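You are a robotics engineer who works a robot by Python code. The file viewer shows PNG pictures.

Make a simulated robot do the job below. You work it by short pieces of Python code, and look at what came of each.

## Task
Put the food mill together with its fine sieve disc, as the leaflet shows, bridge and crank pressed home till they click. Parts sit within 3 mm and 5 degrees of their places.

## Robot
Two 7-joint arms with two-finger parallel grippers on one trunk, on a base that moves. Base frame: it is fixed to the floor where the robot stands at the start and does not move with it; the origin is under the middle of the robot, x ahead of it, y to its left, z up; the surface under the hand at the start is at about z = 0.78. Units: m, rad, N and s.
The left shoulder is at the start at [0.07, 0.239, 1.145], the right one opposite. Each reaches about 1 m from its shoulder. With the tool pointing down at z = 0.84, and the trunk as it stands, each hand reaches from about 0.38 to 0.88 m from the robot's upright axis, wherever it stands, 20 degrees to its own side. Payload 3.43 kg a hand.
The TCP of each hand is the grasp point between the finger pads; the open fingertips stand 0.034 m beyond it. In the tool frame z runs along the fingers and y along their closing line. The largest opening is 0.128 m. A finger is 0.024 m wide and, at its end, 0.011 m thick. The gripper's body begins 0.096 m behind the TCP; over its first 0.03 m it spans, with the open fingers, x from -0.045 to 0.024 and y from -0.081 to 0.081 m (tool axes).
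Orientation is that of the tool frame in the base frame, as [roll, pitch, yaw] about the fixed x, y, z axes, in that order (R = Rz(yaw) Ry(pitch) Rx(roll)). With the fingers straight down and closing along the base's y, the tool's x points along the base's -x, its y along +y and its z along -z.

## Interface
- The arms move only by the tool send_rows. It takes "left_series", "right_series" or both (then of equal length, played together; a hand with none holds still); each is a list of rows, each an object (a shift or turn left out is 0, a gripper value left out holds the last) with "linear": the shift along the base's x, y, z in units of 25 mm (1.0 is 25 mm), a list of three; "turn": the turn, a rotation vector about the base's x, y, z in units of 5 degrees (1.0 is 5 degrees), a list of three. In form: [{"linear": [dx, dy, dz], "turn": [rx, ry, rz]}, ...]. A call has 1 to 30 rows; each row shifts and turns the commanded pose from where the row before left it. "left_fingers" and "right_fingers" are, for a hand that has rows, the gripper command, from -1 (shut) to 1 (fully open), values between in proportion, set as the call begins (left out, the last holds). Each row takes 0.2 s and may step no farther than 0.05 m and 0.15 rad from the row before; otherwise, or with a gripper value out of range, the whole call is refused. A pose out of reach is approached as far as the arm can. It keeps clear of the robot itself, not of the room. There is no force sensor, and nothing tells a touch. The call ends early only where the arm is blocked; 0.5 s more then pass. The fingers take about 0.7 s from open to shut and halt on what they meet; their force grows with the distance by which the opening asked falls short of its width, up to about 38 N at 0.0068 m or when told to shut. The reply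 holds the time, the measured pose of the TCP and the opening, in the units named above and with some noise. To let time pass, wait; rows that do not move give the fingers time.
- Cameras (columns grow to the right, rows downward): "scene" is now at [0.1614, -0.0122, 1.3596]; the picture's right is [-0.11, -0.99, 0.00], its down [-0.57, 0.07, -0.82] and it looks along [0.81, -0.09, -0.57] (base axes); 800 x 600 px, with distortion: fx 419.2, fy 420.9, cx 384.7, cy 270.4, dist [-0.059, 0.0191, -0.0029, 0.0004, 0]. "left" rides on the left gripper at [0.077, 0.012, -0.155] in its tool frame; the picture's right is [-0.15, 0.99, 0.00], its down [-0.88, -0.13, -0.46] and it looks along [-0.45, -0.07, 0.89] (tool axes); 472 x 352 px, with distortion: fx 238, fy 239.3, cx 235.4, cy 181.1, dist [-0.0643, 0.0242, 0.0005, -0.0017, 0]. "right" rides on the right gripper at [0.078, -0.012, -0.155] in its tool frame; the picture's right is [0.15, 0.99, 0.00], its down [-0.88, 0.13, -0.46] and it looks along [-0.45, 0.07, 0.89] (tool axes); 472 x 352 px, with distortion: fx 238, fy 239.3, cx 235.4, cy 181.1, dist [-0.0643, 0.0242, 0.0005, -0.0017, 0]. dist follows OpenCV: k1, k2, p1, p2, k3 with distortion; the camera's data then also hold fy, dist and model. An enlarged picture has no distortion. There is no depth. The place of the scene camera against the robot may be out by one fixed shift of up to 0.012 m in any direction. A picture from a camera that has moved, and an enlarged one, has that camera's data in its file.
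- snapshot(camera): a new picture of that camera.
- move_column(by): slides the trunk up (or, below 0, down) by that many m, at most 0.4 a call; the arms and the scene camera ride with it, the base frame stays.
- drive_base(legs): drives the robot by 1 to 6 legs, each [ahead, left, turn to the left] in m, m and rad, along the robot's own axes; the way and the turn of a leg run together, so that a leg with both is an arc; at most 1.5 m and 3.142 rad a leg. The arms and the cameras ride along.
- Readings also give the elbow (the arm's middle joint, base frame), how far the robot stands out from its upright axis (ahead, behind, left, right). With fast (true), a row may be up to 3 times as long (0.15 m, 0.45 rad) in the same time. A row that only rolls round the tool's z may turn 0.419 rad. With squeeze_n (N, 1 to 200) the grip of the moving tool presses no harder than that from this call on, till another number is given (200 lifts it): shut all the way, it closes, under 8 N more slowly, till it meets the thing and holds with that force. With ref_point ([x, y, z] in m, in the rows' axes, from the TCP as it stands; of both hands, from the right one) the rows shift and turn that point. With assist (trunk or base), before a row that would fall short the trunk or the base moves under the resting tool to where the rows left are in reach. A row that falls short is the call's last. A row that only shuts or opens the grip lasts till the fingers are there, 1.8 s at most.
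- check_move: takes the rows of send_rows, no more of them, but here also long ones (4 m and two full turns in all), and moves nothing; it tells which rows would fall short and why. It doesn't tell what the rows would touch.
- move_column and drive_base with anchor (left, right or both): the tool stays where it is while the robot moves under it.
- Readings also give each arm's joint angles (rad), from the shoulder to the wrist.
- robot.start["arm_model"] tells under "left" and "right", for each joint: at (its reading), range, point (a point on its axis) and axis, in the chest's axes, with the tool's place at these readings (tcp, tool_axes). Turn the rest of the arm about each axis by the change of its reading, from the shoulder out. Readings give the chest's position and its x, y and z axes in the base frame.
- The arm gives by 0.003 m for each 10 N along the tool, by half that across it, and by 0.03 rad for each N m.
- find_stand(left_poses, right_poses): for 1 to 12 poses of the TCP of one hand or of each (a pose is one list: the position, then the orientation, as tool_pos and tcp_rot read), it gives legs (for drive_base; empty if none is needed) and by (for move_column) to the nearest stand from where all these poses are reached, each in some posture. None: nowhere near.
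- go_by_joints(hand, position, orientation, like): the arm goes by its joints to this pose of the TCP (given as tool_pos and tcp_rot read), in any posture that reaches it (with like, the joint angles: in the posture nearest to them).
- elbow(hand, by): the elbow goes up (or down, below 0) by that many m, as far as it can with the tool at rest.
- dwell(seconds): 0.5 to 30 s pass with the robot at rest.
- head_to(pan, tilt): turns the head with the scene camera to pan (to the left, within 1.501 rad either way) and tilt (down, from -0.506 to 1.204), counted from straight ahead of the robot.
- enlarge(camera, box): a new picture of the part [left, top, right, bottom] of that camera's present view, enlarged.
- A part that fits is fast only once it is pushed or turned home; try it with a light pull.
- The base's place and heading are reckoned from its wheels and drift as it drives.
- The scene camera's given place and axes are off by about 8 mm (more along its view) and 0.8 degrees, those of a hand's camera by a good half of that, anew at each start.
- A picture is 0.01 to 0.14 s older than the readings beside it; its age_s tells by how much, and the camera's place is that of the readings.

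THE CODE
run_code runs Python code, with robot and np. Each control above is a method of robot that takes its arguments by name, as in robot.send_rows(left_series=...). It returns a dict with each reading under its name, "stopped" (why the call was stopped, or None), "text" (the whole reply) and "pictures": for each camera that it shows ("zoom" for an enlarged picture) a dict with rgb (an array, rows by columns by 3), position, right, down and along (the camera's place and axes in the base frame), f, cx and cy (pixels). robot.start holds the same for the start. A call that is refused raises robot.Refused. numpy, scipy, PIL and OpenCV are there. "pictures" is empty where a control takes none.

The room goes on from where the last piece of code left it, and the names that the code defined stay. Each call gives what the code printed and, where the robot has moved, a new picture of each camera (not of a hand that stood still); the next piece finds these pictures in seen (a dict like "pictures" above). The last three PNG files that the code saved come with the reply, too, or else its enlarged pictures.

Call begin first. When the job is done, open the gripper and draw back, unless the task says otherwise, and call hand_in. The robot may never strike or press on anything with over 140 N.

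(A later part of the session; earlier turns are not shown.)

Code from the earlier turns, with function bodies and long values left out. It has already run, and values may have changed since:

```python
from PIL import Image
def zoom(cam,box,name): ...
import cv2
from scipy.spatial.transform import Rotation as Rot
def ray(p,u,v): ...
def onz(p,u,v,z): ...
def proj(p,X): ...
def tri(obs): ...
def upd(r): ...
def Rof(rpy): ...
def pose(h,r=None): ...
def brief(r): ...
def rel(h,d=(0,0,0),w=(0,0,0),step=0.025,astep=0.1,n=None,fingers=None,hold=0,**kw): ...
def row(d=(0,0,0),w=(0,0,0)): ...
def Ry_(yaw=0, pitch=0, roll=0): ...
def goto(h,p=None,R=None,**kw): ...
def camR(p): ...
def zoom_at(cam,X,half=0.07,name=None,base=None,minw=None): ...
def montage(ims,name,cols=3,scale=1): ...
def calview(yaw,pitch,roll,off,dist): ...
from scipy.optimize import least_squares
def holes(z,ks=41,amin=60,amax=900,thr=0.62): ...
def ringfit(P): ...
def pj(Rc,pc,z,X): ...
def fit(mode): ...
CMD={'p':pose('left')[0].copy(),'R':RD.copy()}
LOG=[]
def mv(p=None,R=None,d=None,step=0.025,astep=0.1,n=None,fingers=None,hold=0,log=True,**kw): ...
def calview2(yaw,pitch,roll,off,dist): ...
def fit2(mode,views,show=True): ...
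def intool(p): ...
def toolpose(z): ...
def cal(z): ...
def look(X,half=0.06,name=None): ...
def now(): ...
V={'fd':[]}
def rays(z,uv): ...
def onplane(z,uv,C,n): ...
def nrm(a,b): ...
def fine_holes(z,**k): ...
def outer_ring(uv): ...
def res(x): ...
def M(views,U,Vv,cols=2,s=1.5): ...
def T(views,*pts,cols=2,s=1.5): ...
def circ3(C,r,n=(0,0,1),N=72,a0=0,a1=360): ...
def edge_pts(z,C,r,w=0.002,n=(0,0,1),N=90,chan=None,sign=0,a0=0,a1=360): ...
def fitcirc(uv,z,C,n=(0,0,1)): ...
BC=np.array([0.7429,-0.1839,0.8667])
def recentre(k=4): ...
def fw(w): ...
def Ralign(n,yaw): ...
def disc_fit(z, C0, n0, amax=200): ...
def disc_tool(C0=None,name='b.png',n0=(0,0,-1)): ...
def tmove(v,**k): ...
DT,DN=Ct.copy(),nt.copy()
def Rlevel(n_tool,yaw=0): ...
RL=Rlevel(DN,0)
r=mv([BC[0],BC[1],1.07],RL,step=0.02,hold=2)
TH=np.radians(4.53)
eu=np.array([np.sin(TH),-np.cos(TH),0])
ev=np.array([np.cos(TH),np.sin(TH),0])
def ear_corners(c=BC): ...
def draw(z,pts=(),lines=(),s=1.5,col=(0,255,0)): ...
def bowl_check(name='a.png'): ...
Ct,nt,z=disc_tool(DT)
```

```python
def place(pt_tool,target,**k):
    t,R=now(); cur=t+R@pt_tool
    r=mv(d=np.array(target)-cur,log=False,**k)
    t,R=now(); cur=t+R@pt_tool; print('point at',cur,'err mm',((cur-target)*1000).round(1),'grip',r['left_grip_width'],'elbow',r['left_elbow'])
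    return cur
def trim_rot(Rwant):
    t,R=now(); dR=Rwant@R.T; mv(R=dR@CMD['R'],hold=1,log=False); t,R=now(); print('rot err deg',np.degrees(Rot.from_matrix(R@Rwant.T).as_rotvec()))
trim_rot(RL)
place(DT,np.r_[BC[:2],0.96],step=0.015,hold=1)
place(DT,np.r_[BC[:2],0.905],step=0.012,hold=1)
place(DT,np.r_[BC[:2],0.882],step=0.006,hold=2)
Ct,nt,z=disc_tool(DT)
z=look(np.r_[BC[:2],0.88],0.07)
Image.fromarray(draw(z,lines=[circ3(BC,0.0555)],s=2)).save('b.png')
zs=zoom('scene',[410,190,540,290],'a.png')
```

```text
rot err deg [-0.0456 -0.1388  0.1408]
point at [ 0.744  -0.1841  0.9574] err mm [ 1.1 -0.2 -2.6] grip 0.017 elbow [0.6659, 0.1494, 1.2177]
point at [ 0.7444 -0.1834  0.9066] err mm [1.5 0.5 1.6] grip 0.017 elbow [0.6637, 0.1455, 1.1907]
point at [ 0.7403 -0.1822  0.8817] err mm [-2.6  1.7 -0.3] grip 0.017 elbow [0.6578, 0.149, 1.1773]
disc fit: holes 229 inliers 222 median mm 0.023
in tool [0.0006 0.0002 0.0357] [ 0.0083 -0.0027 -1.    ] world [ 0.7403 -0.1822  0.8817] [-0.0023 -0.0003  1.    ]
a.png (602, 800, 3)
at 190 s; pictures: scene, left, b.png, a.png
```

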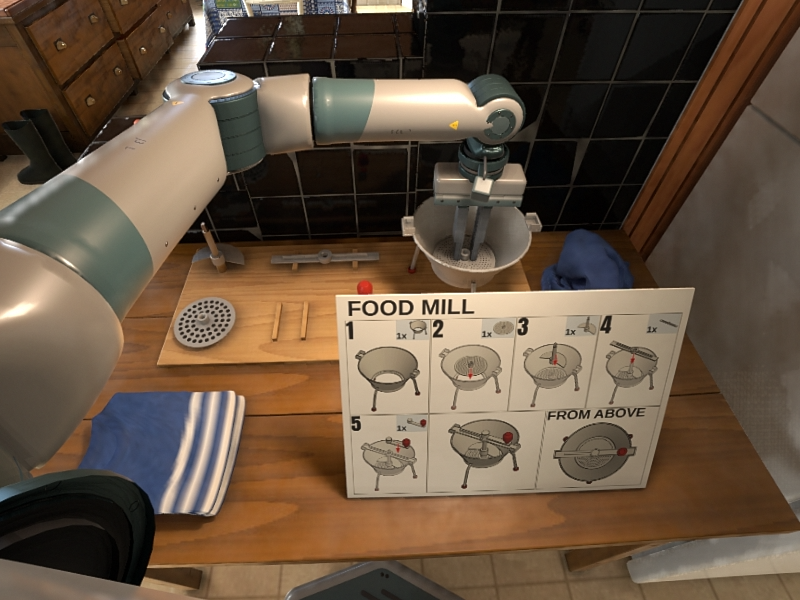

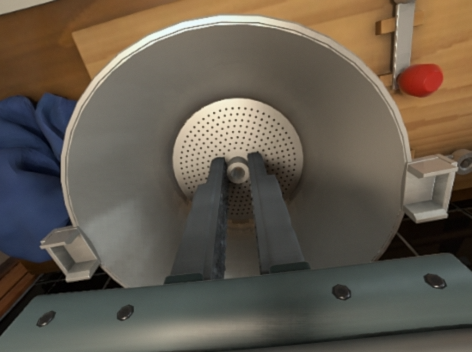

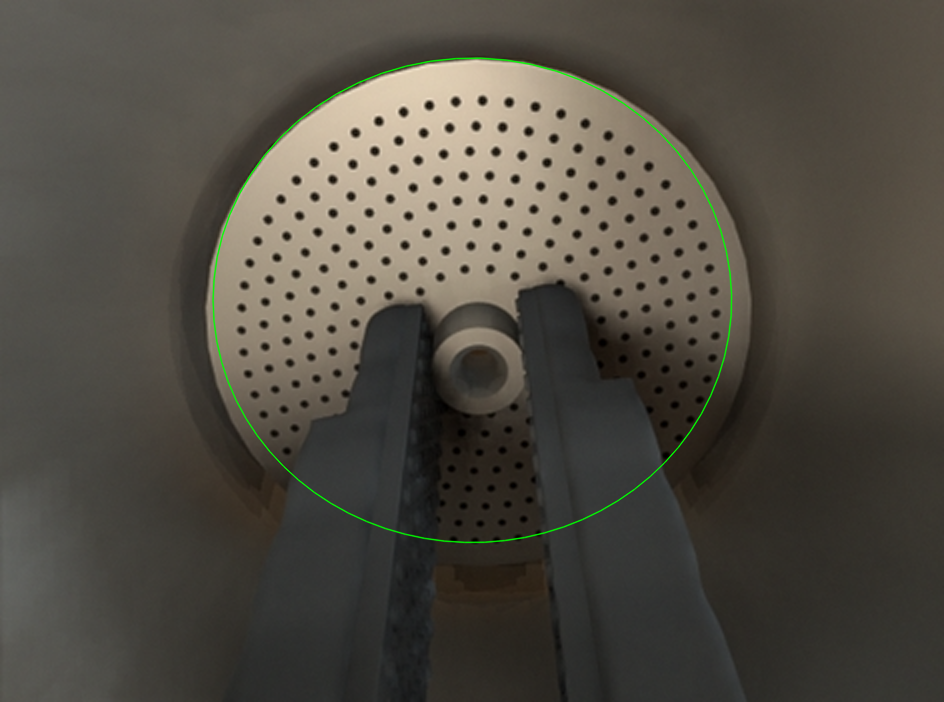

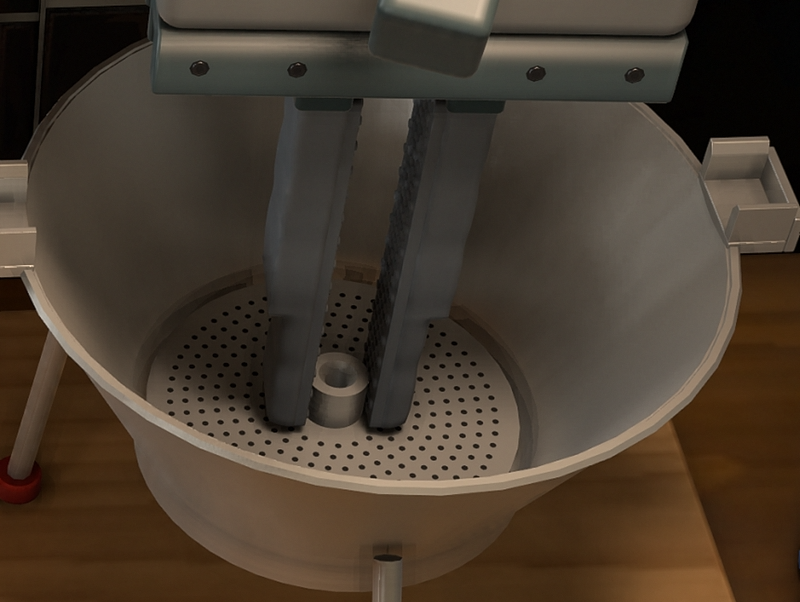

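```python
def rim_pts(z,C,r,w=0.003,N=120):
    return edge_pts(z,C,r,w,N=N,chan=lambda i:i[...,2],sign=-1)
obs=[]
for q in V['bw']:
    uv,st=rim_pts(q,np.r_[BC[:2],0.954],0.0955,0.005); k=st>np.percentile(st,35)
    C,rr_,e=fitcirc(uv[k],q,np.r_[BC[:2],0.954]); print(C,rr_,e,k.sum()); obs.append((q,*proj(q,C)[0]))
    q['rimuv']=uv[k]
print(tri(obs))
q=V['bw'][1]
im=cv2.resize(q['rgb'],None,fx=2.5,fy=2.5,interpolation=cv2.INTER_CUBIC)
for u,v in q['rimuv']: cv2.circle(im,(int((u+.5)*2.5),int((v+.5)*2.5)),2,(0,255,0),-1)
Image.fromarray(im).save('a.png')
bowl_check('b.png')
```

```text
[ 0.7428 -0.1839  0.954 ] 0.09809172951253041 0.12205284078120604 73
[ 0.7426 -0.1843  0.954 ] 0.09764861093173804 0.10902273008008001 77
[ 0.7438 -0.1843  0.954 ] 0.09767329790544887 0.0843076533340037 74
[ 0.7425 -0.1835  0.954 ] 0.09757032472415443 0.142496714538351 67
(array([ 0.743 , -0.1838,  0.9529]), [0.0001, 0.0002, 0.0007, 0.0008])
at 190 s; pictures: a.png, b.png
```

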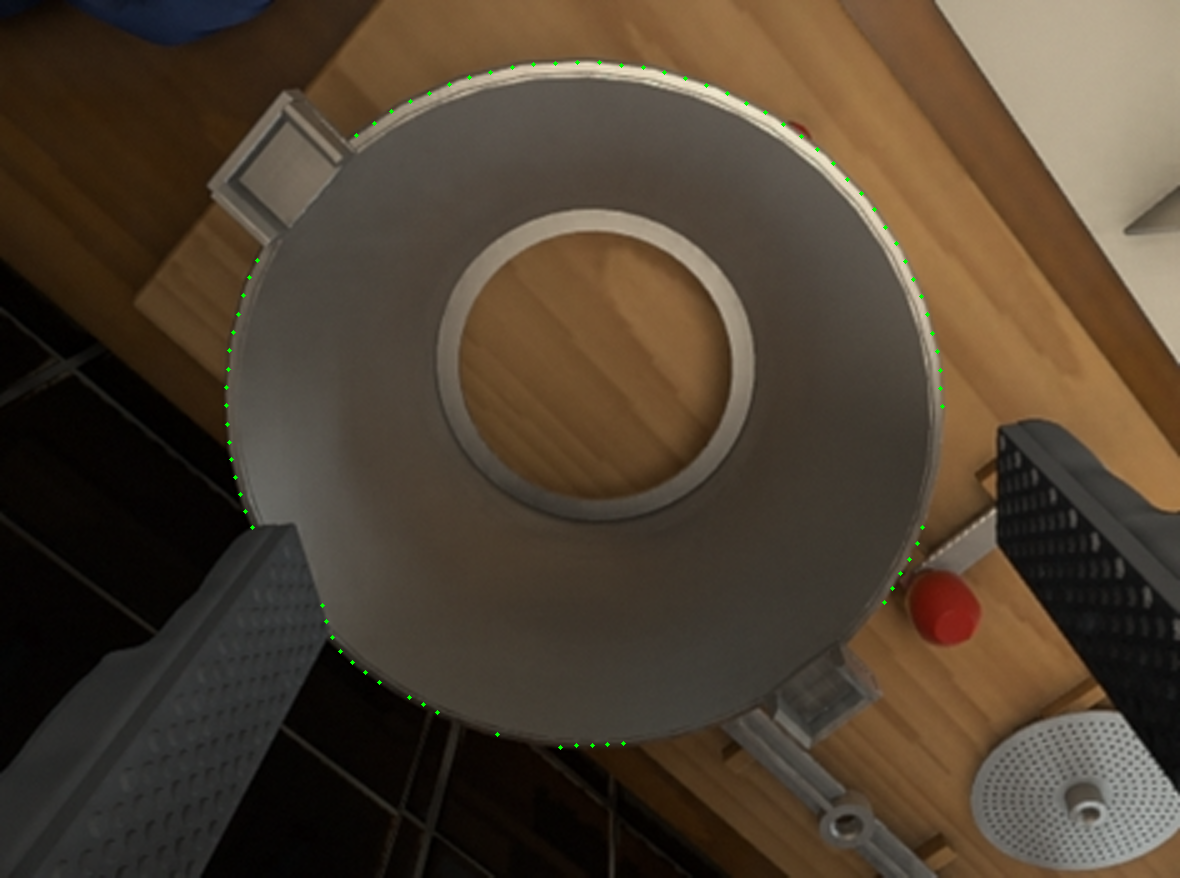

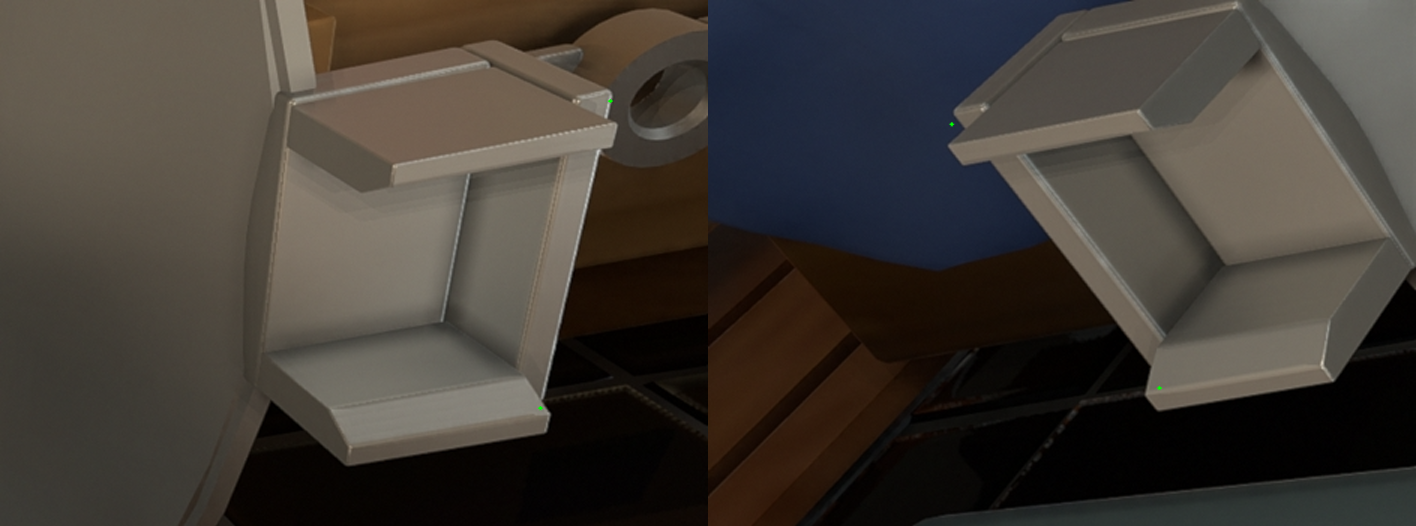

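```python
RIMZ,RIMR=0.953,0.098
def rim_meas(show=None):
    z=look(np.r_[BC[:2],RIMZ],0.105)
    C=np.r_[BC[:2],RIMZ]
    uv,st=rim_pts(z,C,RIMR,0.003,N=180); k=st>np.percentile(st,40); uv=uv[k]
    f=lambda x:(np.linalg.norm(onplane(z,uv,x,np.array([0,0,1.]))-x,axis=1)-RIMR)*1000
    s=least_squares(f,C,loss='cauchy',f_scale=0.2,x_scale=0.001)
    if show:
        im=cv2.resize(z['rgb'],None,fx=2,fy=2,interpolation=cv2.INTER_CUBIC)
        for (u,v),e in zip(uv,s.fun): cv2.circle(im,(int((u+.5)*2),int((v+.5)*2)),2,(0,255,0) if abs(e)<0.4 else (255,0,0),-1)
        Image.fromarray(im).save(show)
    print('rim seen off by mm',((s.x-C)*1000).round(2),'inl',(np.abs(s.fun)<0.4).sum(),'/',len(uv))
    return s.x-C
rim_meas()
place(DT,np.r_[BC[:2],0.880],step=0.002,hold=3); rim_meas()
place(DT,np.r_[BC[:2],0.876],step=0.002,hold=3); rim_meas('b.png')
zs=zoom('scene',[410,190,540,290],'a.png')
```

```text
rim seen off by mm [-0.64  0.01 -0.32] inl 91 / 93
point at [ 0.7438 -0.1843  0.8806] err mm [ 0.9 -0.4  0.6] grip 0.017 elbow [0.6601, 0.1474, 1.1753]
rim seen off by mm [-0.24 -0.37 -0.  ] inl 85 / 88
point at [ 0.7434 -0.1831  0.8758] err mm [ 0.5  0.8 -0.2] grip 0.017 elbow [0.6605, 0.147, 1.1734]
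rim seen off by mm [0.07 0.12 0.29] inl 86 / 89
a.png (602, 800, 3)
at 192 s; pictures: scene, left, b.png, a.png
```

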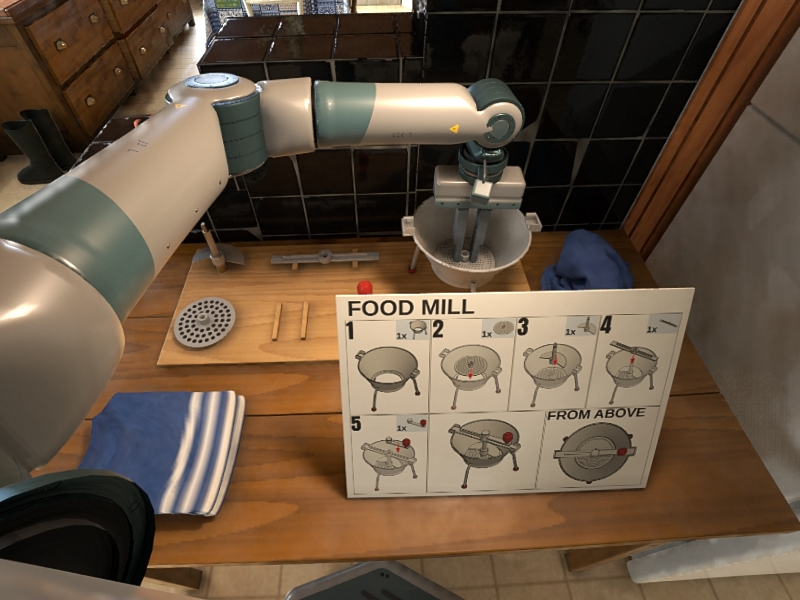

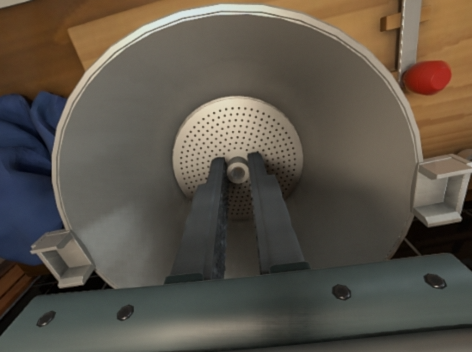

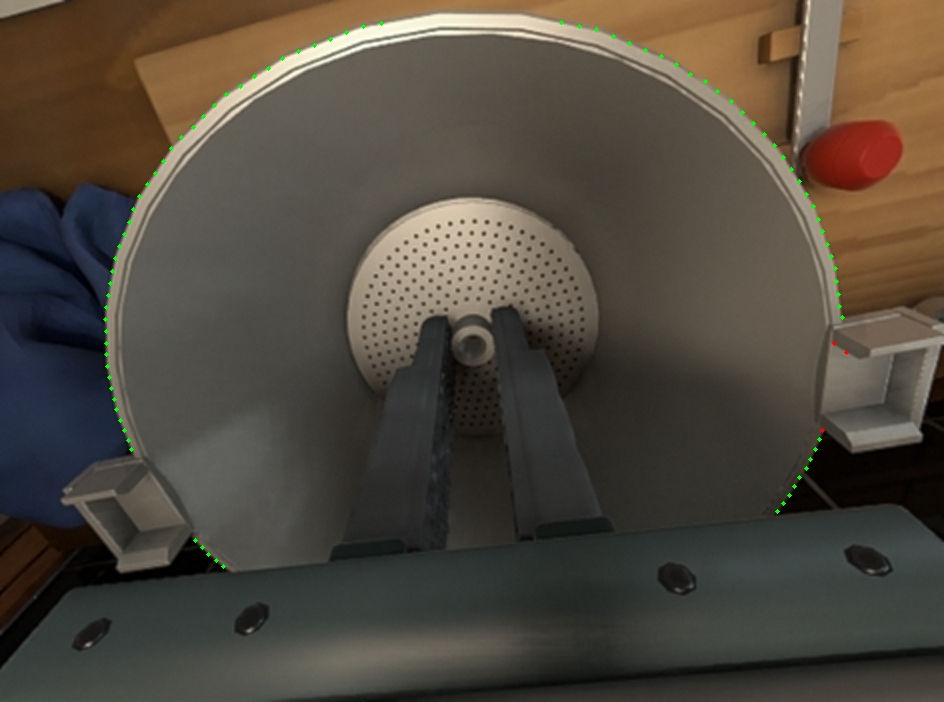

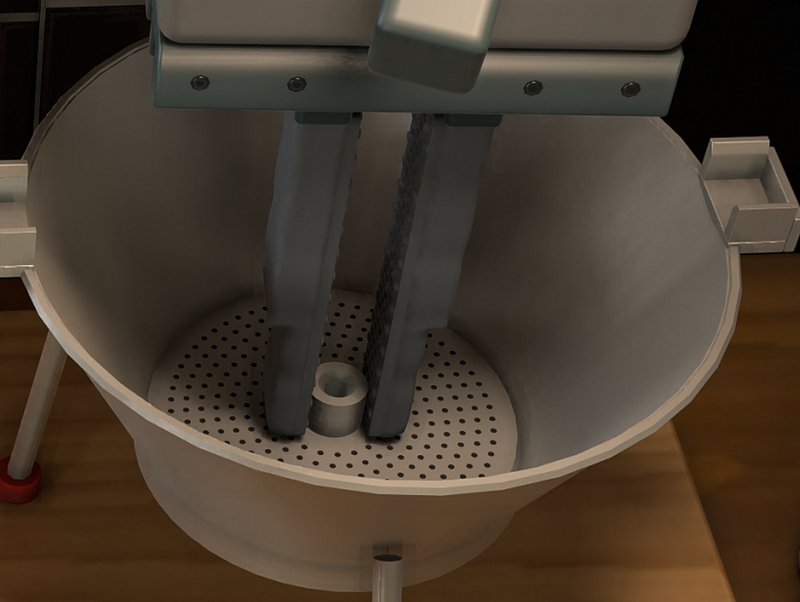

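```python
import io,contextlib
def quiet(f,*a,**k):
    with contextlib.redirect_stdout(io.StringIO()): return f(*a,**k)
def disc_vs_bowl():
    Ct,nt,z=quiet(disc_tool,DT,None); o=quiet(rim_meas); W=z['t']+z['R']@Ct-o
    print('disc-bowl xy mm',((W-BC)[:2]*1000).round(2),'z',W[2].round(4),'in tool',Ct,'n',z['R']@nt,'rim off',(o*1000).round(1)); return W
W=disc_vs_bowl()
for i in range(6):
    d=np.r_[-(W-BC)[:2]*0.6,-0.0015]
    mv(d=d,n=1,hold=2,log=False); W2=disc_vs_bowl()
    stalled=W[2]-W2[2]<0.0006; W=W2
    if stalled and W[2]<0.873: break
zs=zoom('scene',[410,190,540,290],'a.png')
```

```text
disc-bowl xy mm [0.45 0.66] z 0.8755 in tool [0.0006 0.0002 0.0357] n [-0.0025  0.0013  1.    ] rim off [0.1 0.1 0.3]
disc-bowl xy mm [-0.1   0.62] z 0.8736 in tool [0.0006 0.0002 0.0357] n [-0.0022  0.001   1.    ] rim off [-0.1 -1.2  0.3]
disc-bowl xy mm [ 0.43 -0.5 ] z 0.8732 in tool [0.0006 0.0002 0.0357] n [-0.0025  0.0014  1.    ] rim off [-0.1 -0.9 -0.6]
disc-bowl xy mm [-0.39  0.26] z 0.872 in tool [0.0006 0.0002 0.0357] n [-0.0031  0.0018  1.    ] rim off [-0.3 -0.6  0.4]
disc-bowl xy mm [0.19 0.26] z 0.8708 in tool [0.0006 0.0002 0.0357] n [-0.0017  0.0017  1.    ] rim off [ 0.2 -0.1 -0.2]
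disc-bowl xy mm [0.11 0.23] z 0.8706 in tool [0.0006 0.0002 0.0357] n [ 0.0005 -0.0001  1.    ] rim off [ 0.1 -0.1 -0.3]
a.png (602, 800, 3)
at 195 s; pictures: scene, left, a.png
```

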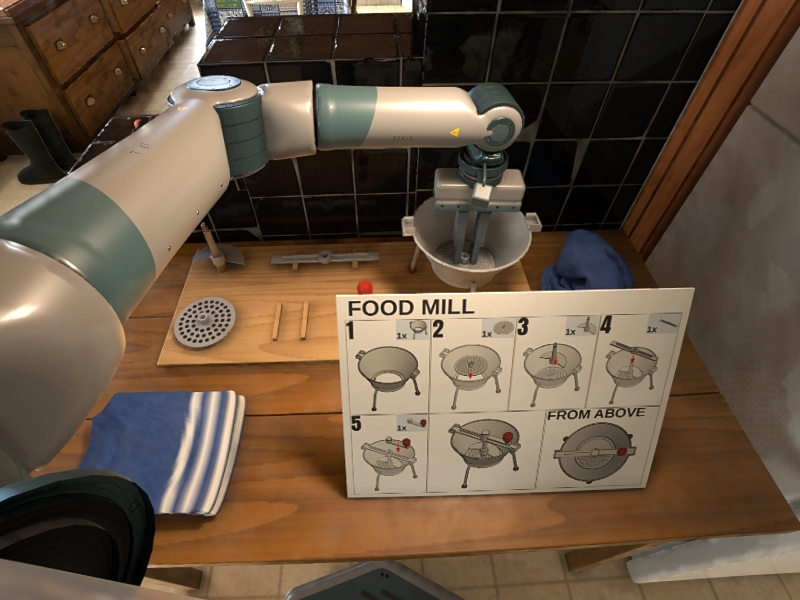

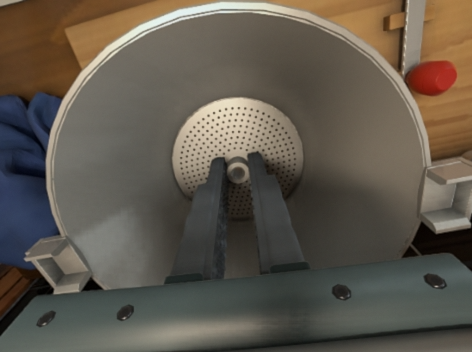

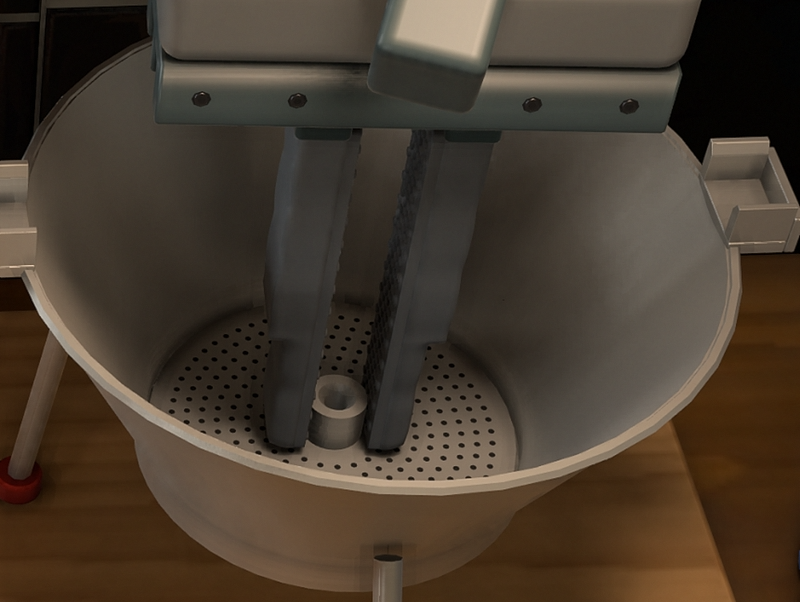

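```python
mv(d=[0,0,-0.001],n=1,hold=2,log=False); W=disc_vs_bowl()
mv(fingers=fw(0.035),n=1,hold=3,log=False); W=disc_vs_bowl()
mv(d=[0,0,0.04],step=0.008,hold=1)
mv(d=[0,0,0.06],step=0.015,hold=2,fingers=fw(0.08))
FDC=np.r_[BC[:2],0.8706]
Ct,nt,z=disc_tool(None,'b.png'); o=rim_meas(); print(z['t']+z['R']@Ct-o)
zs=zoom('scene',[410,190,540,290],'a.png')
```

```text
disc-bowl xy mm [0.1  0.21] z 0.8706 in tool [0.0006 0.0002 0.0357] n [0.0002 0.001  1.    ] rim off [ 0.2 -0.1 -0.2]
disc-bowl xy mm [0.24 0.09] z 0.8706 in tool [0.0009 0.0004 0.0328] n [-0.0002  0.0007  1.    ] rim off [-0.3  0.2  0.3]
cmd [ 0.7455 -0.1838  0.9441] err mm [-1.2 -1.2 -0.2] deg [-0.09  0.18  0.17] grip 0.0353 
cmd [ 0.7455 -0.1838  1.0041] err mm [-2.   0.8 -1.7] deg [-0.04  0.18  0.17] grip 0.0801 
disc fit: holes 333 inliers 328 median mm 0.026
in tool [0.0003 0.     0.1316] [ 0.0079 -0.0006 -1.    ] world [ 0.7426 -0.1831  0.871 ] [-0.0016 -0.0007  1.    ]
rim seen off by mm [-0.89  0.75 -0.16] inl 66 / 89
[ 0.7435 -0.1839  0.8712]
a.png (602, 800, 3)
at 200 s; pictures: scene, left, b.png, a.png
```

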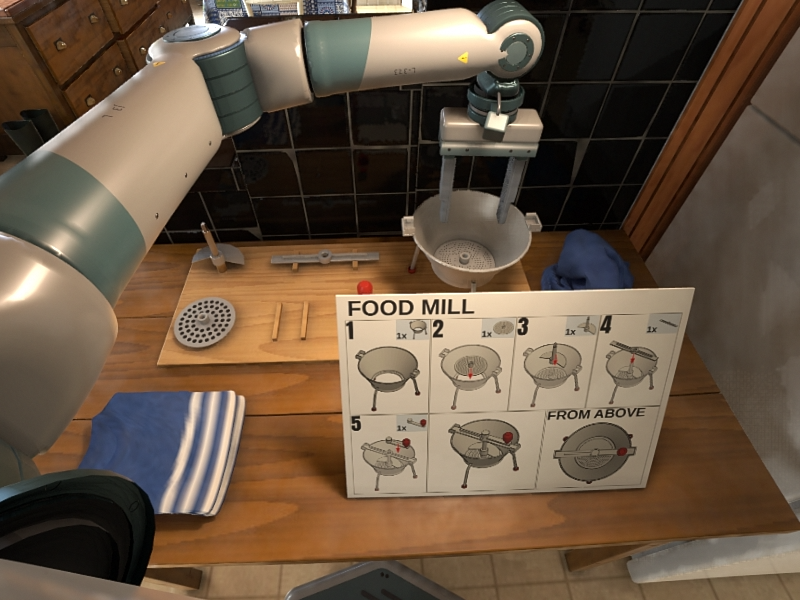

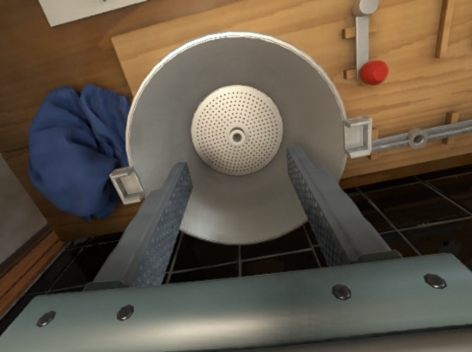

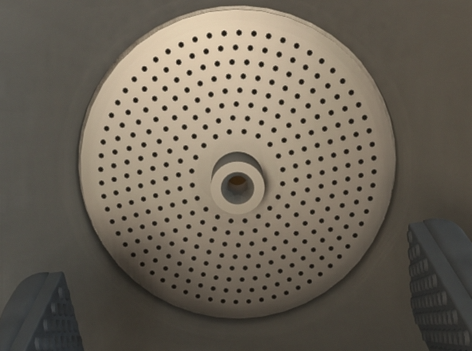

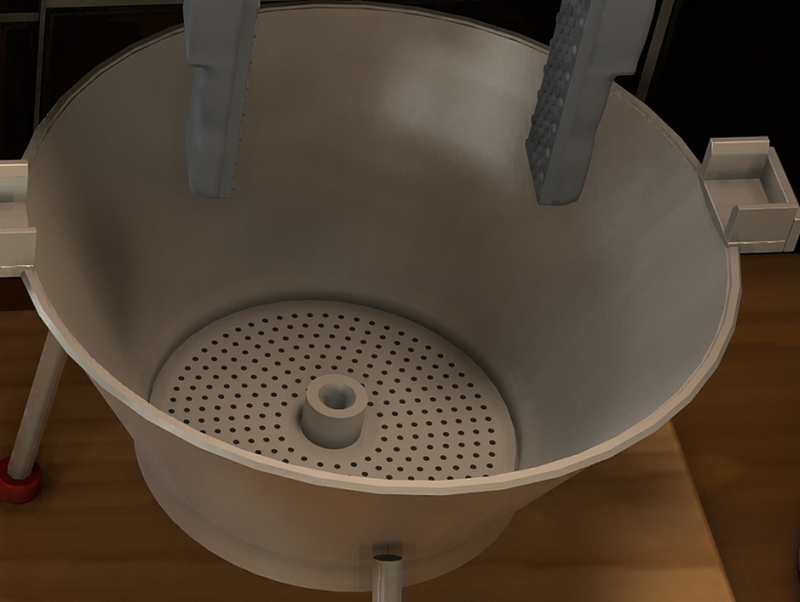

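```python
mv([0.745,-0.184,1.06],Ry_(0))
mv([0.75,0.29,1.04],Ry_(4.5),step=0.03,fingers=fw(0.045))
PX=np.array([0.7754,0.2902])
place(np.zeros(3),np.r_[PX,0.975],step=0.015,hold=2)
trim_rot(Ry_(4.5))
place(np.zeros(3),np.r_[PX,0.975],step=0.015,hold=2)
def padlines(PX,z0=0.0): 
    return [circ3(np.r_[PX,0.9005+z0],0.0055),circ3(np.r_[PX,0.835+z0],0.012),np.array([np.r_[PX,0.9158+z0]+0.0028*(a*eu+b*ev) for a,b in[(1,1),(1,-1),(-1,-1),(-1,1)]])]
z1=look(np.r_[PX,0.89],0.025); z2=look(np.r_[PX,0.85],0.06)
montage([draw(z1,lines=padlines(PX)),draw(z2,lines=padlines(PX))],'b.png',cols=2)
zs=zoom('scene',[165,205,265,280],'a.png')
```

```text
cmd [ 0.745 -0.184  1.06 ] err mm [0.  0.4 0.5] deg [0.03 0.4  0.03] grip 0.0801 
cmd [0.75 0.29 1.04] err mm [-1.2 -1.5 -0.1] deg [0.09 0.06 0.12] grip 0.0449 
point at [0.7733 0.2889 0.9732] err mm [-2.1 -1.3 -1.8] grip 0.0449 elbow [0.4991, 0.488, 1.2288]
rot err deg [ 0.0067 -0.0454  0.1338]
point at [0.7748 0.2903 0.9747] err mm [-0.6  0.1 -0.3] grip 0.0449 elbow [0.4969, 0.4883, 1.2294]
a.png (602, 800, 3)
at 209 s; pictures: scene, left, b.png, a.png
```

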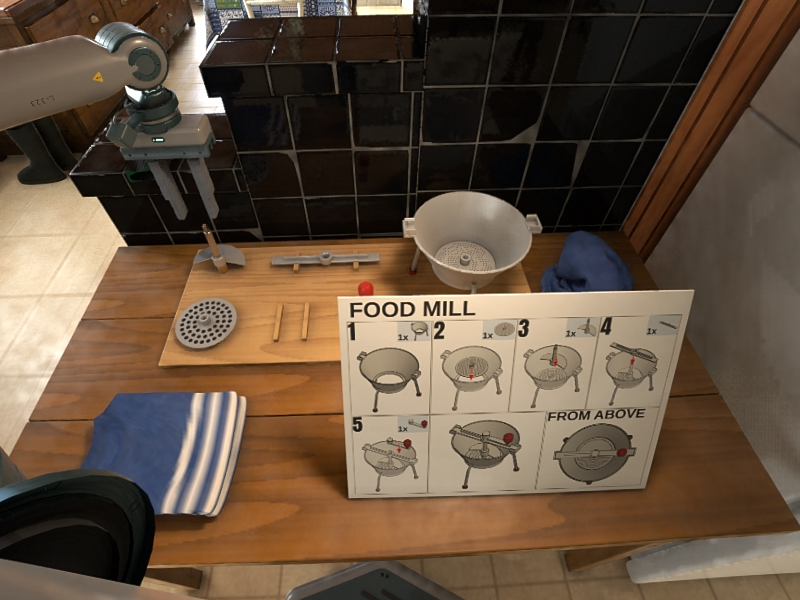

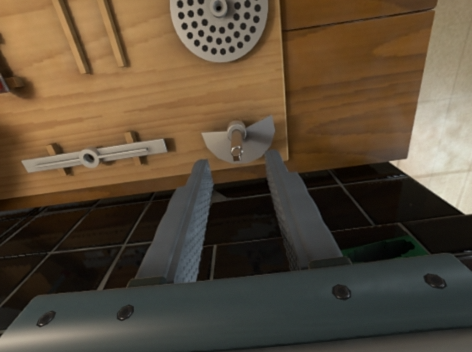

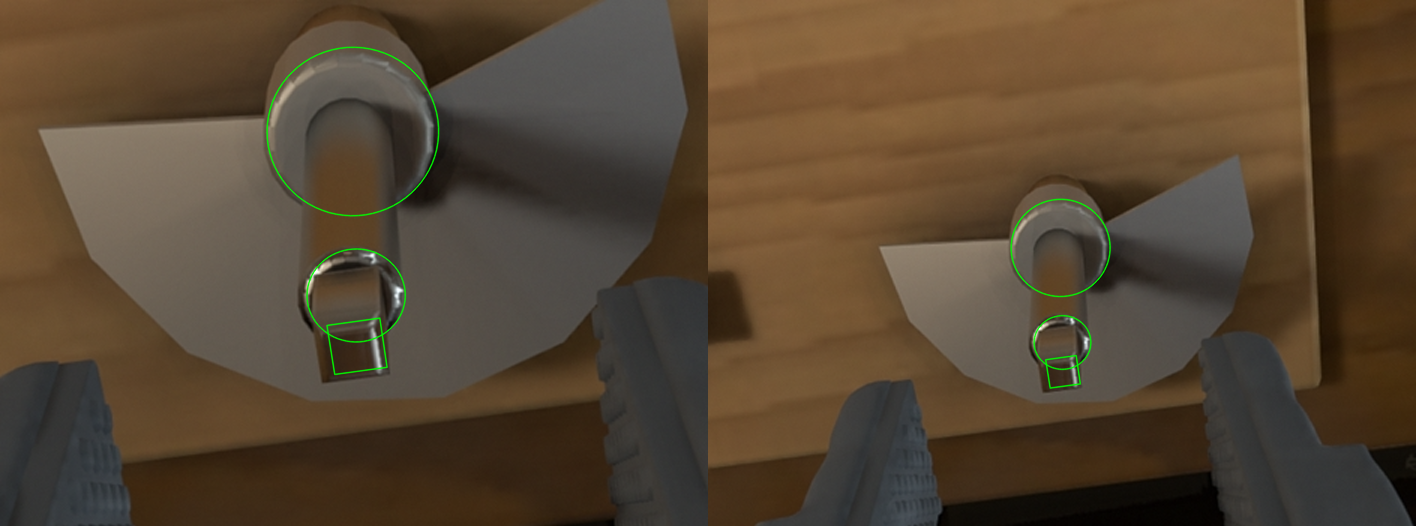

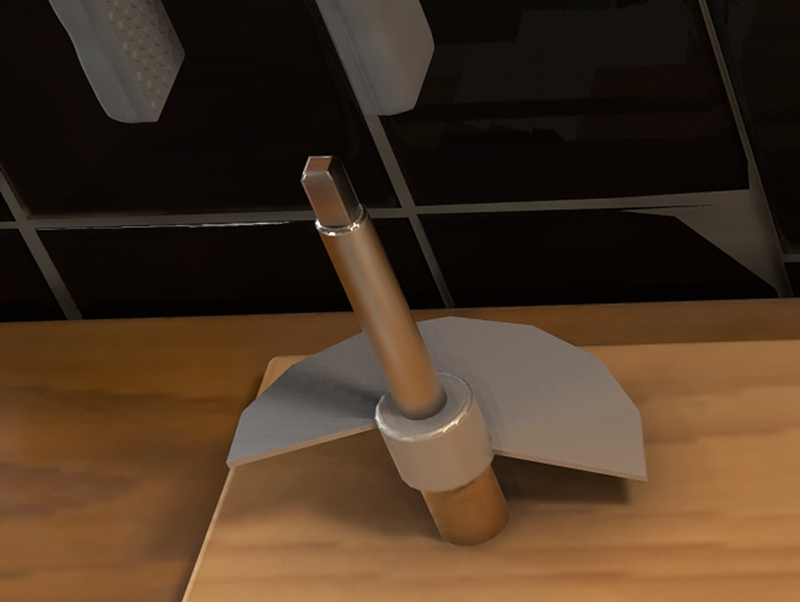

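```python
PX=np.array([0.7757,0.2899])
place(np.zeros(3),np.r_[PX,0.93],step=0.008,hold=2)
place(np.zeros(3),np.r_[PX,0.897],step=0.008,hold=2)
place(np.zeros(3),np.r_[PX,0.897],step=0.008,hold=2)
z1=look(np.r_[PX,0.895],0.025); z2=look(np.r_[PX,0.85],0.06)
montage([draw(z1,lines=padlines(PX)),draw(z2,lines=padlines(PX))],'b.png',cols=2)
zs=zoom('scene',[165,205,265,280],'a.png')
```

```text
point at [0.7761 0.2912 0.9316] err mm [0.4 1.3 1.6] grip 0.0449 elbow [0.5047, 0.4855, 1.2207]
point at [0.7745 0.2881 0.8962] err mm [-1.2 -1.8 -0.8] grip 0.0449 elbow [0.5038, 0.4818, 1.2128]
point at [0.7771 0.2904 0.8969] err mm [ 1.4  0.5 -0.1] grip 0.0449 elbow [0.5096, 0.4792, 1.2144]
a.png (602, 800, 3)
at 213 s; pictures: scene, left, b.png, a.png
```

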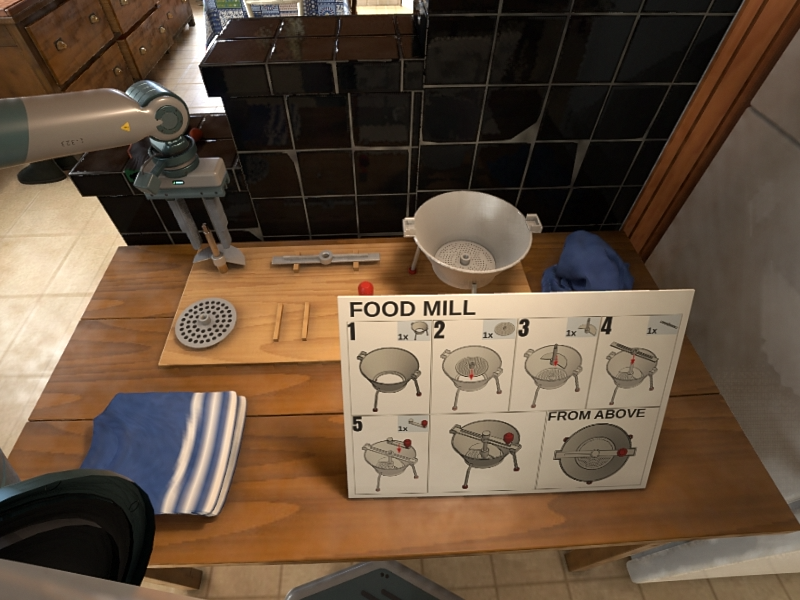

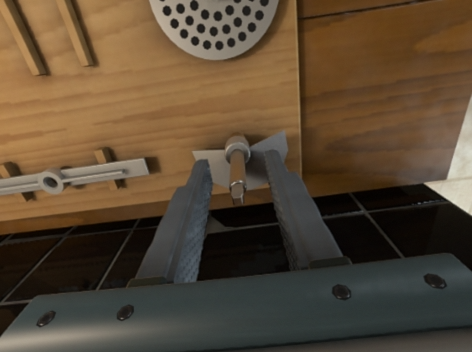

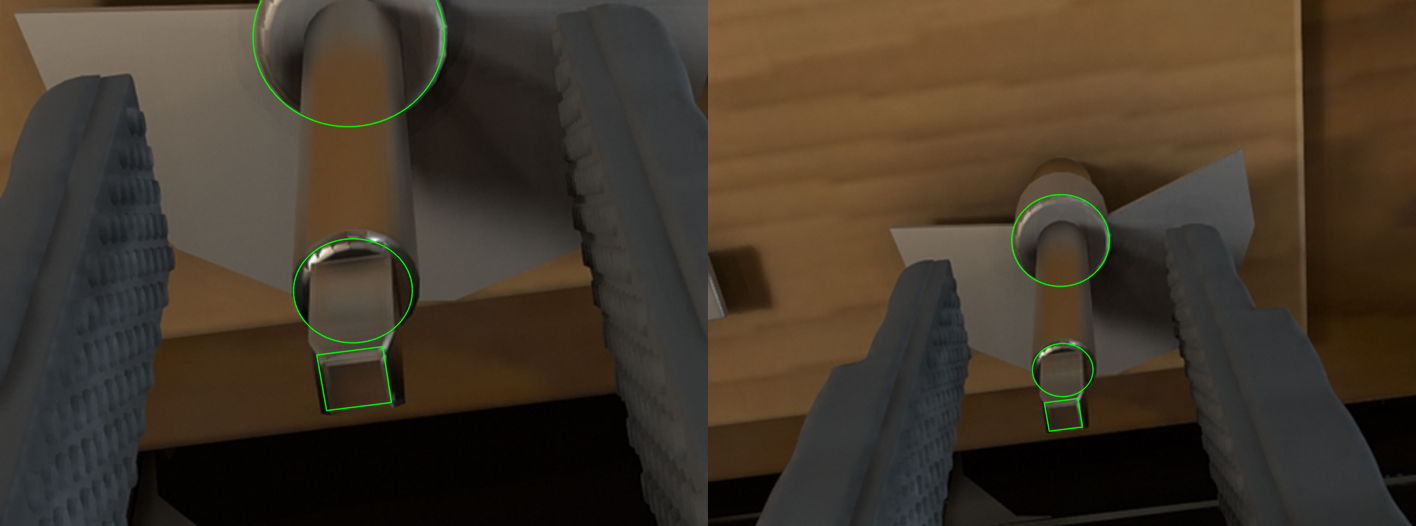

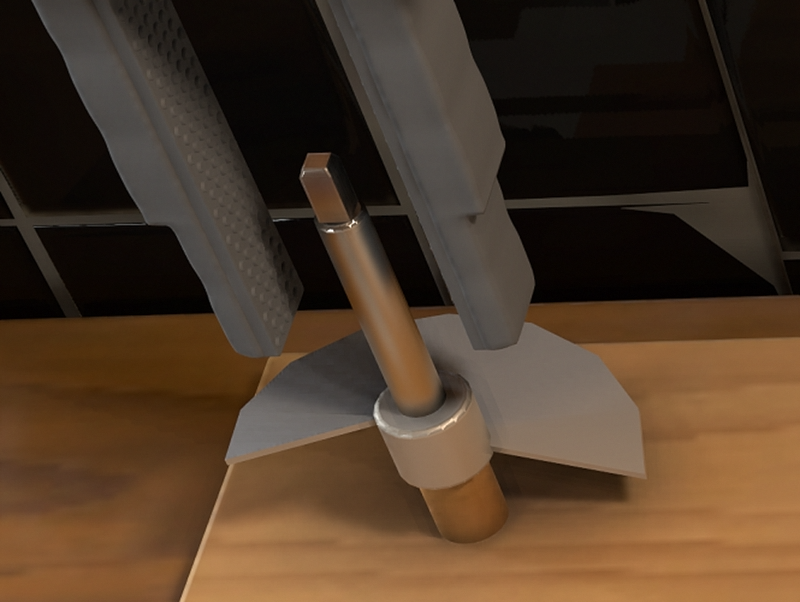

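```python
mv(d=[-0.001,-0.0002,0],n=1,hold=2,log=False)
t0,R0=now(); print(t0)
r=mv(fingers=-1,n=1,squeeze_n=35,hold=6)
tg,Rg=now(); print(tg)
pg=[look(np.r_[PX,0.895],0.025),look(np.r_[PX,0.85],0.06)]
mv(d=[0,0,0.02],step=0.003,hold=1)
mv(d=[0,0,0.025],step=0.008,hold=2)
t,R=now()
ph=[look(t+[0,0,-0.002],0.025),look(t+[0,0,-0.047],0.06)]
montage([q['rgb'] for q in pg+ph],'b.png',cols=2,scale=1.5)
zs=zoom('scene',[165,195,265,275],'a.png')
```

```text
[0.7771 0.2889 0.8971]
cmd [0.778  0.2919 0.898 ] err mm [-1.1 -3.  -0.9] deg [0.11 0.21 0.2 ] grip 0.011 
[0.7773 0.289  0.8968]
cmd [0.778  0.2919 0.918 ] err mm [-1.1 -2.  -0.7] deg [-0.   0.2  0.2] grip 0.011 
cmd [0.778  0.2919 0.943 ] err mm [-2.4 -2.  -0.7] deg [-0.   0.2  0.2] grip 0.011 
a.png (602, 800, 3)
at 219 s; pictures: scene, left, b.png, a.png
```

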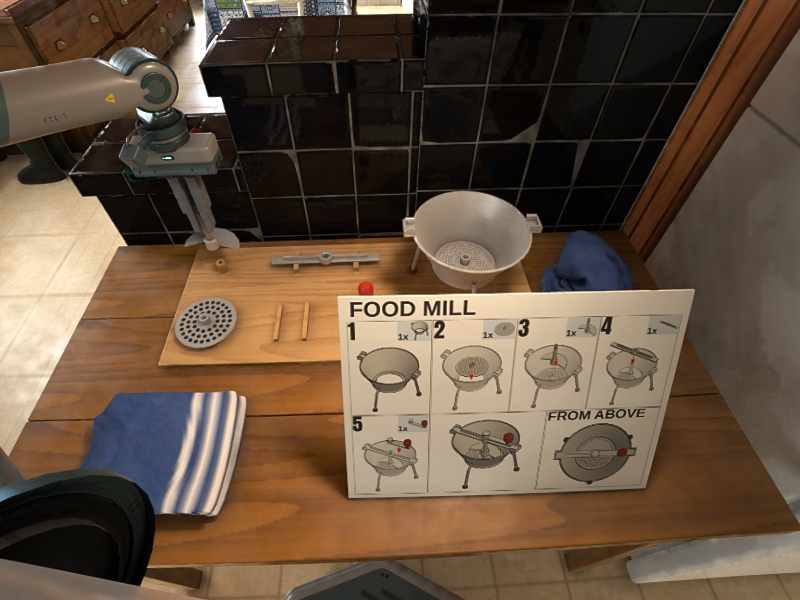

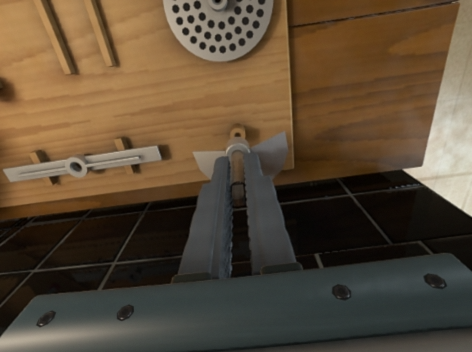

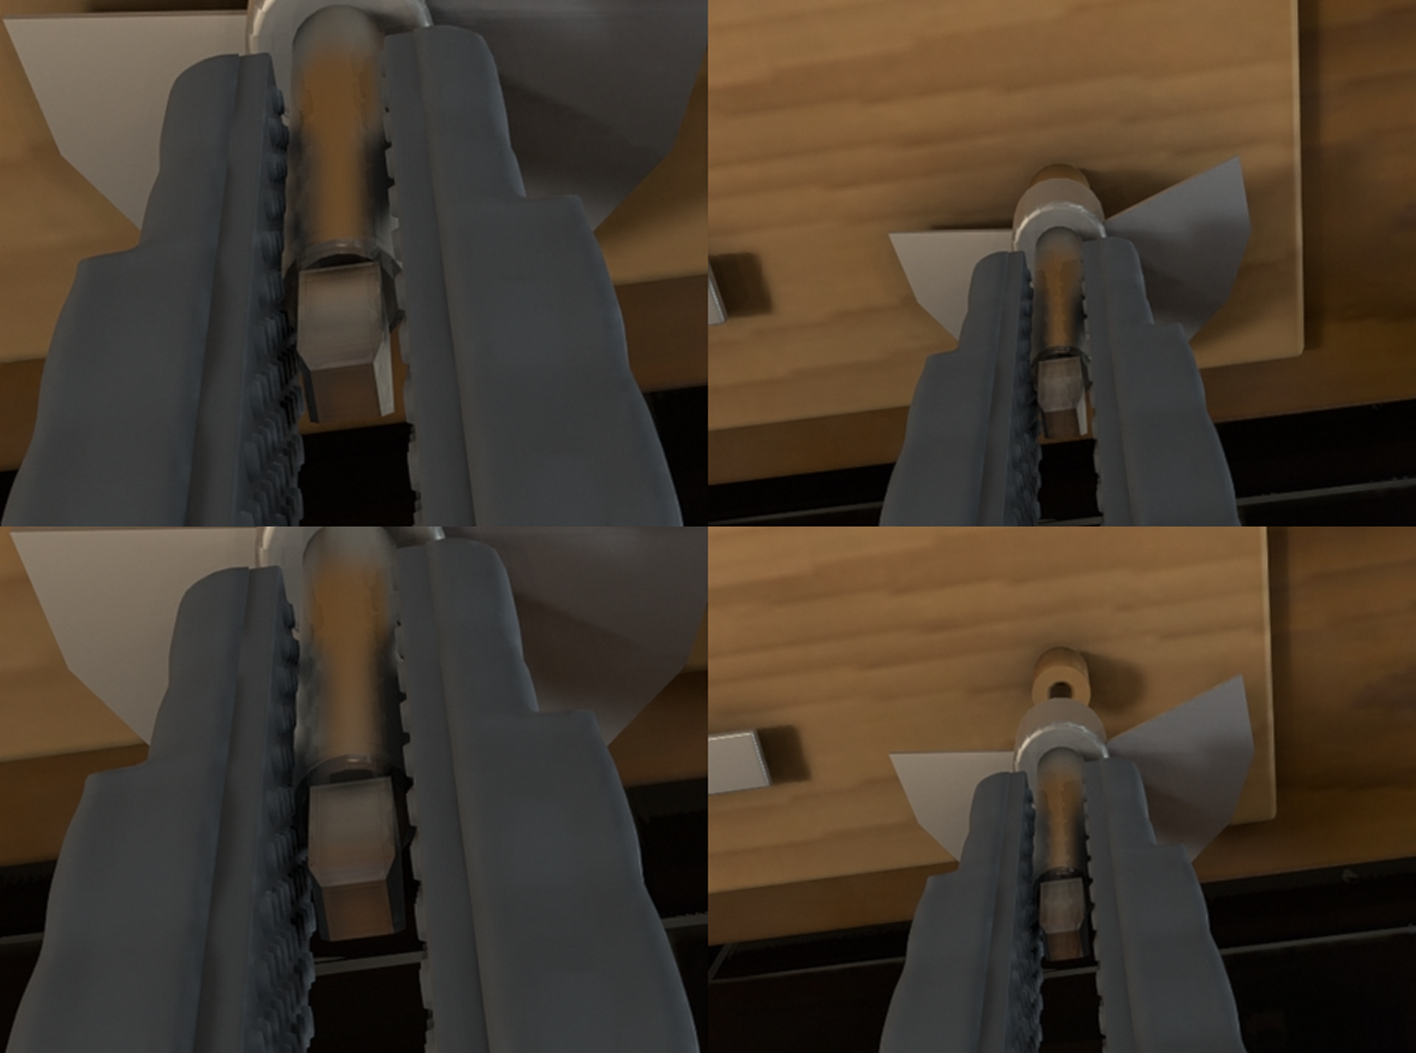

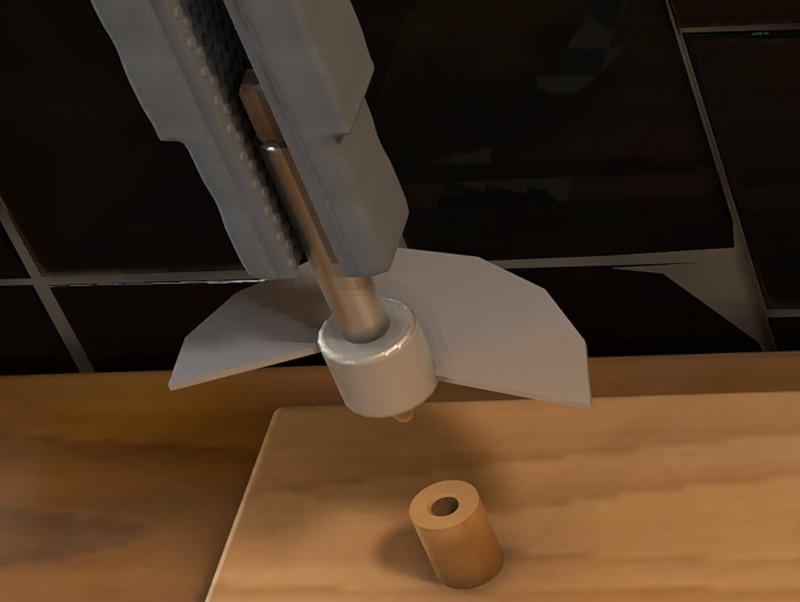

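```python
ht=[intool(q) for q in pg+ph]
print('tip',onz(*M(ht,359,909),0.897-0.9158))
print('blade low',onz(*M(ht,889,754),0.897-0.8055),'expected',Rg.T@(np.array([0.7797,0.2423,0.8055])-tg))
print('blade high',onz(*M(ht,1242,675),0.897-0.8331),'expected',Rg.T@(np.array([0.7564,0.3339,0.8331])-tg))
print('axis expected',Rg.T@(np.r_[PX,0.9158]-tg),Rg.T@(np.r_[PX,0.815]-tg))
mv([0.75,0.27,1.05],Ry_(4.5),step=0.015)
mv([0.68,0.16,1.12],Ry_(20,-48,0),step=0.02,astep=0.08,hold=2)
t,R=now()
zs1=zoom_at('scene',t+R@[0,0,0.055],0.055,'a.png')
```

```text
tip [-0.0001  0.0002 -0.0188]
blade low [ 0.0002 -0.0481  0.0915] expected [ 0.0015 -0.0469  0.0912]
blade high [0.0165 0.0457 0.0639] expected [0.0173 0.0463 0.0638]
axis expected [ 0.0015  0.0011 -0.019 ] [0.0016 0.0009 0.0818]
cmd [0.75 0.27 1.05] err mm [-0.9 -2.9 -2. ] deg [-0.    0.46  0.12] grip 0.011 
cmd [0.68 0.16 1.12] err mm [ 9.3 15.7 -9.4] deg [-1.69  7.64 -2.39] grip 0.011 
!!! OFF time: 223.4
left_tool_pos: [0.6893, 0.1757, 1.1106]
left_tcp_rot: [3.122, 0.702, -2.848]
left_grip_width: 0.011
left_joint angles: [1.532, 1.314, -1.368, 2.517, -2.129, 1.895, -1.363]
left_elbow: [0.5294, 0.4652, 1.2509]
left hand out of reach, approached as far as the arm can: row 10 (row 10: joint 4 at its end (1 is at the shoulder); short by 0.01 m and 0.052 rad)
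right_tool_pos: [0.1716, -0.4158, 1.2631]
right_tcp_rot: [-3.141, -0.003, 2.722]
right_grip_width: 0.1278
right_joint angles: [2.302, 1.173, -1.283, 2.529, -0.592, 1.822, -1.606]
right_elbow: [0.0131, -0.6932, 1.3881]
left joints allow a turn about the tool's z of: [1.571, -4.363]
trunk travel left (down, up): [-0.725, 0.215]
robot x, y, heading: [0.0741, -0.0412, -0.42]
stands out: [0.508, 0.299, 0.716, 0.693]
chest position: [0.077, -0.0417, 1.2509]
chest axes: [[0.9137, -0.4065, -0.0023], [0.4065, 0.9137, -0.0004], [0.0023, -0.0006, 1.0]]
head pan, tilt: [0.452, 0.852]
at 223 s; pictures: scene, left, a.png
```

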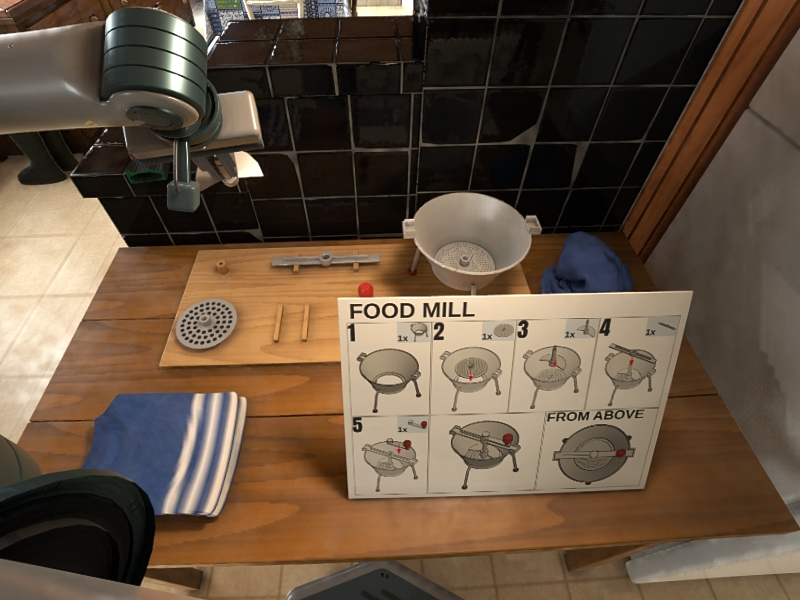

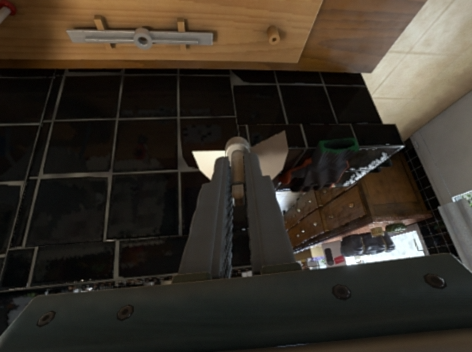

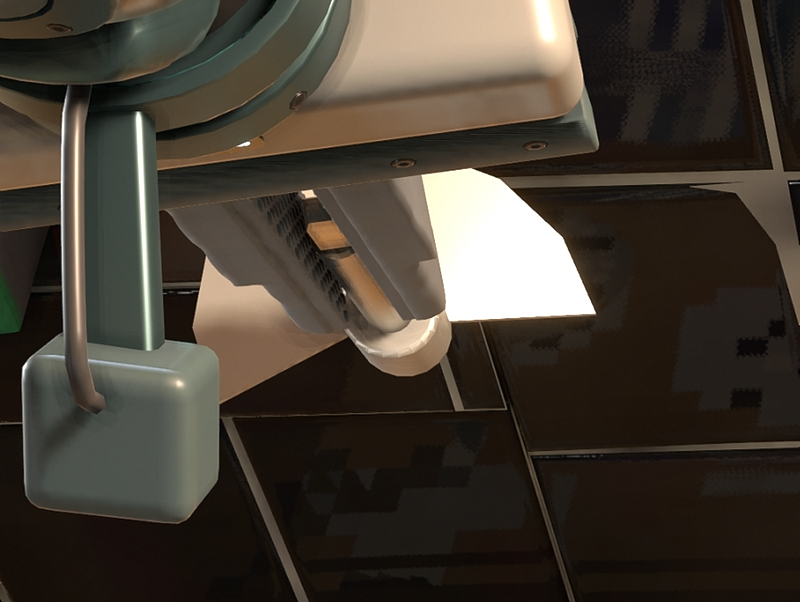

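```python
def resync():
    t,R=now(); CMD['p']=t.copy(); CMD['R']=R.copy(); LOG.clear()
resync()
mv([0.70,0.15,1.10],Ry_(0,0,0),step=0.02,astep=0.08)
resync()
mv([0.63,0.10,1.15],Ry_(10,35,0),step=0.02,astep=0.08,hold=2)
t,R=now()
zs1=zoom_at('scene',t+R@[0,0,0.045],0.07,'a.png'); zs1['t'],zs1['R']=t,R
```

```text
cmd [0.7  0.15 1.1 ] err mm [-0.6 -0.4 -0.3] deg [-0.09 -0.29  0.32] grip 0.011 
cmd [0.63 0.1  1.15] err mm [ 1.1  1.1 -1.6] deg [ 0.28  0.17 -0.04] grip 0.011
at 228 s; pictures: scene, left, a.png
```

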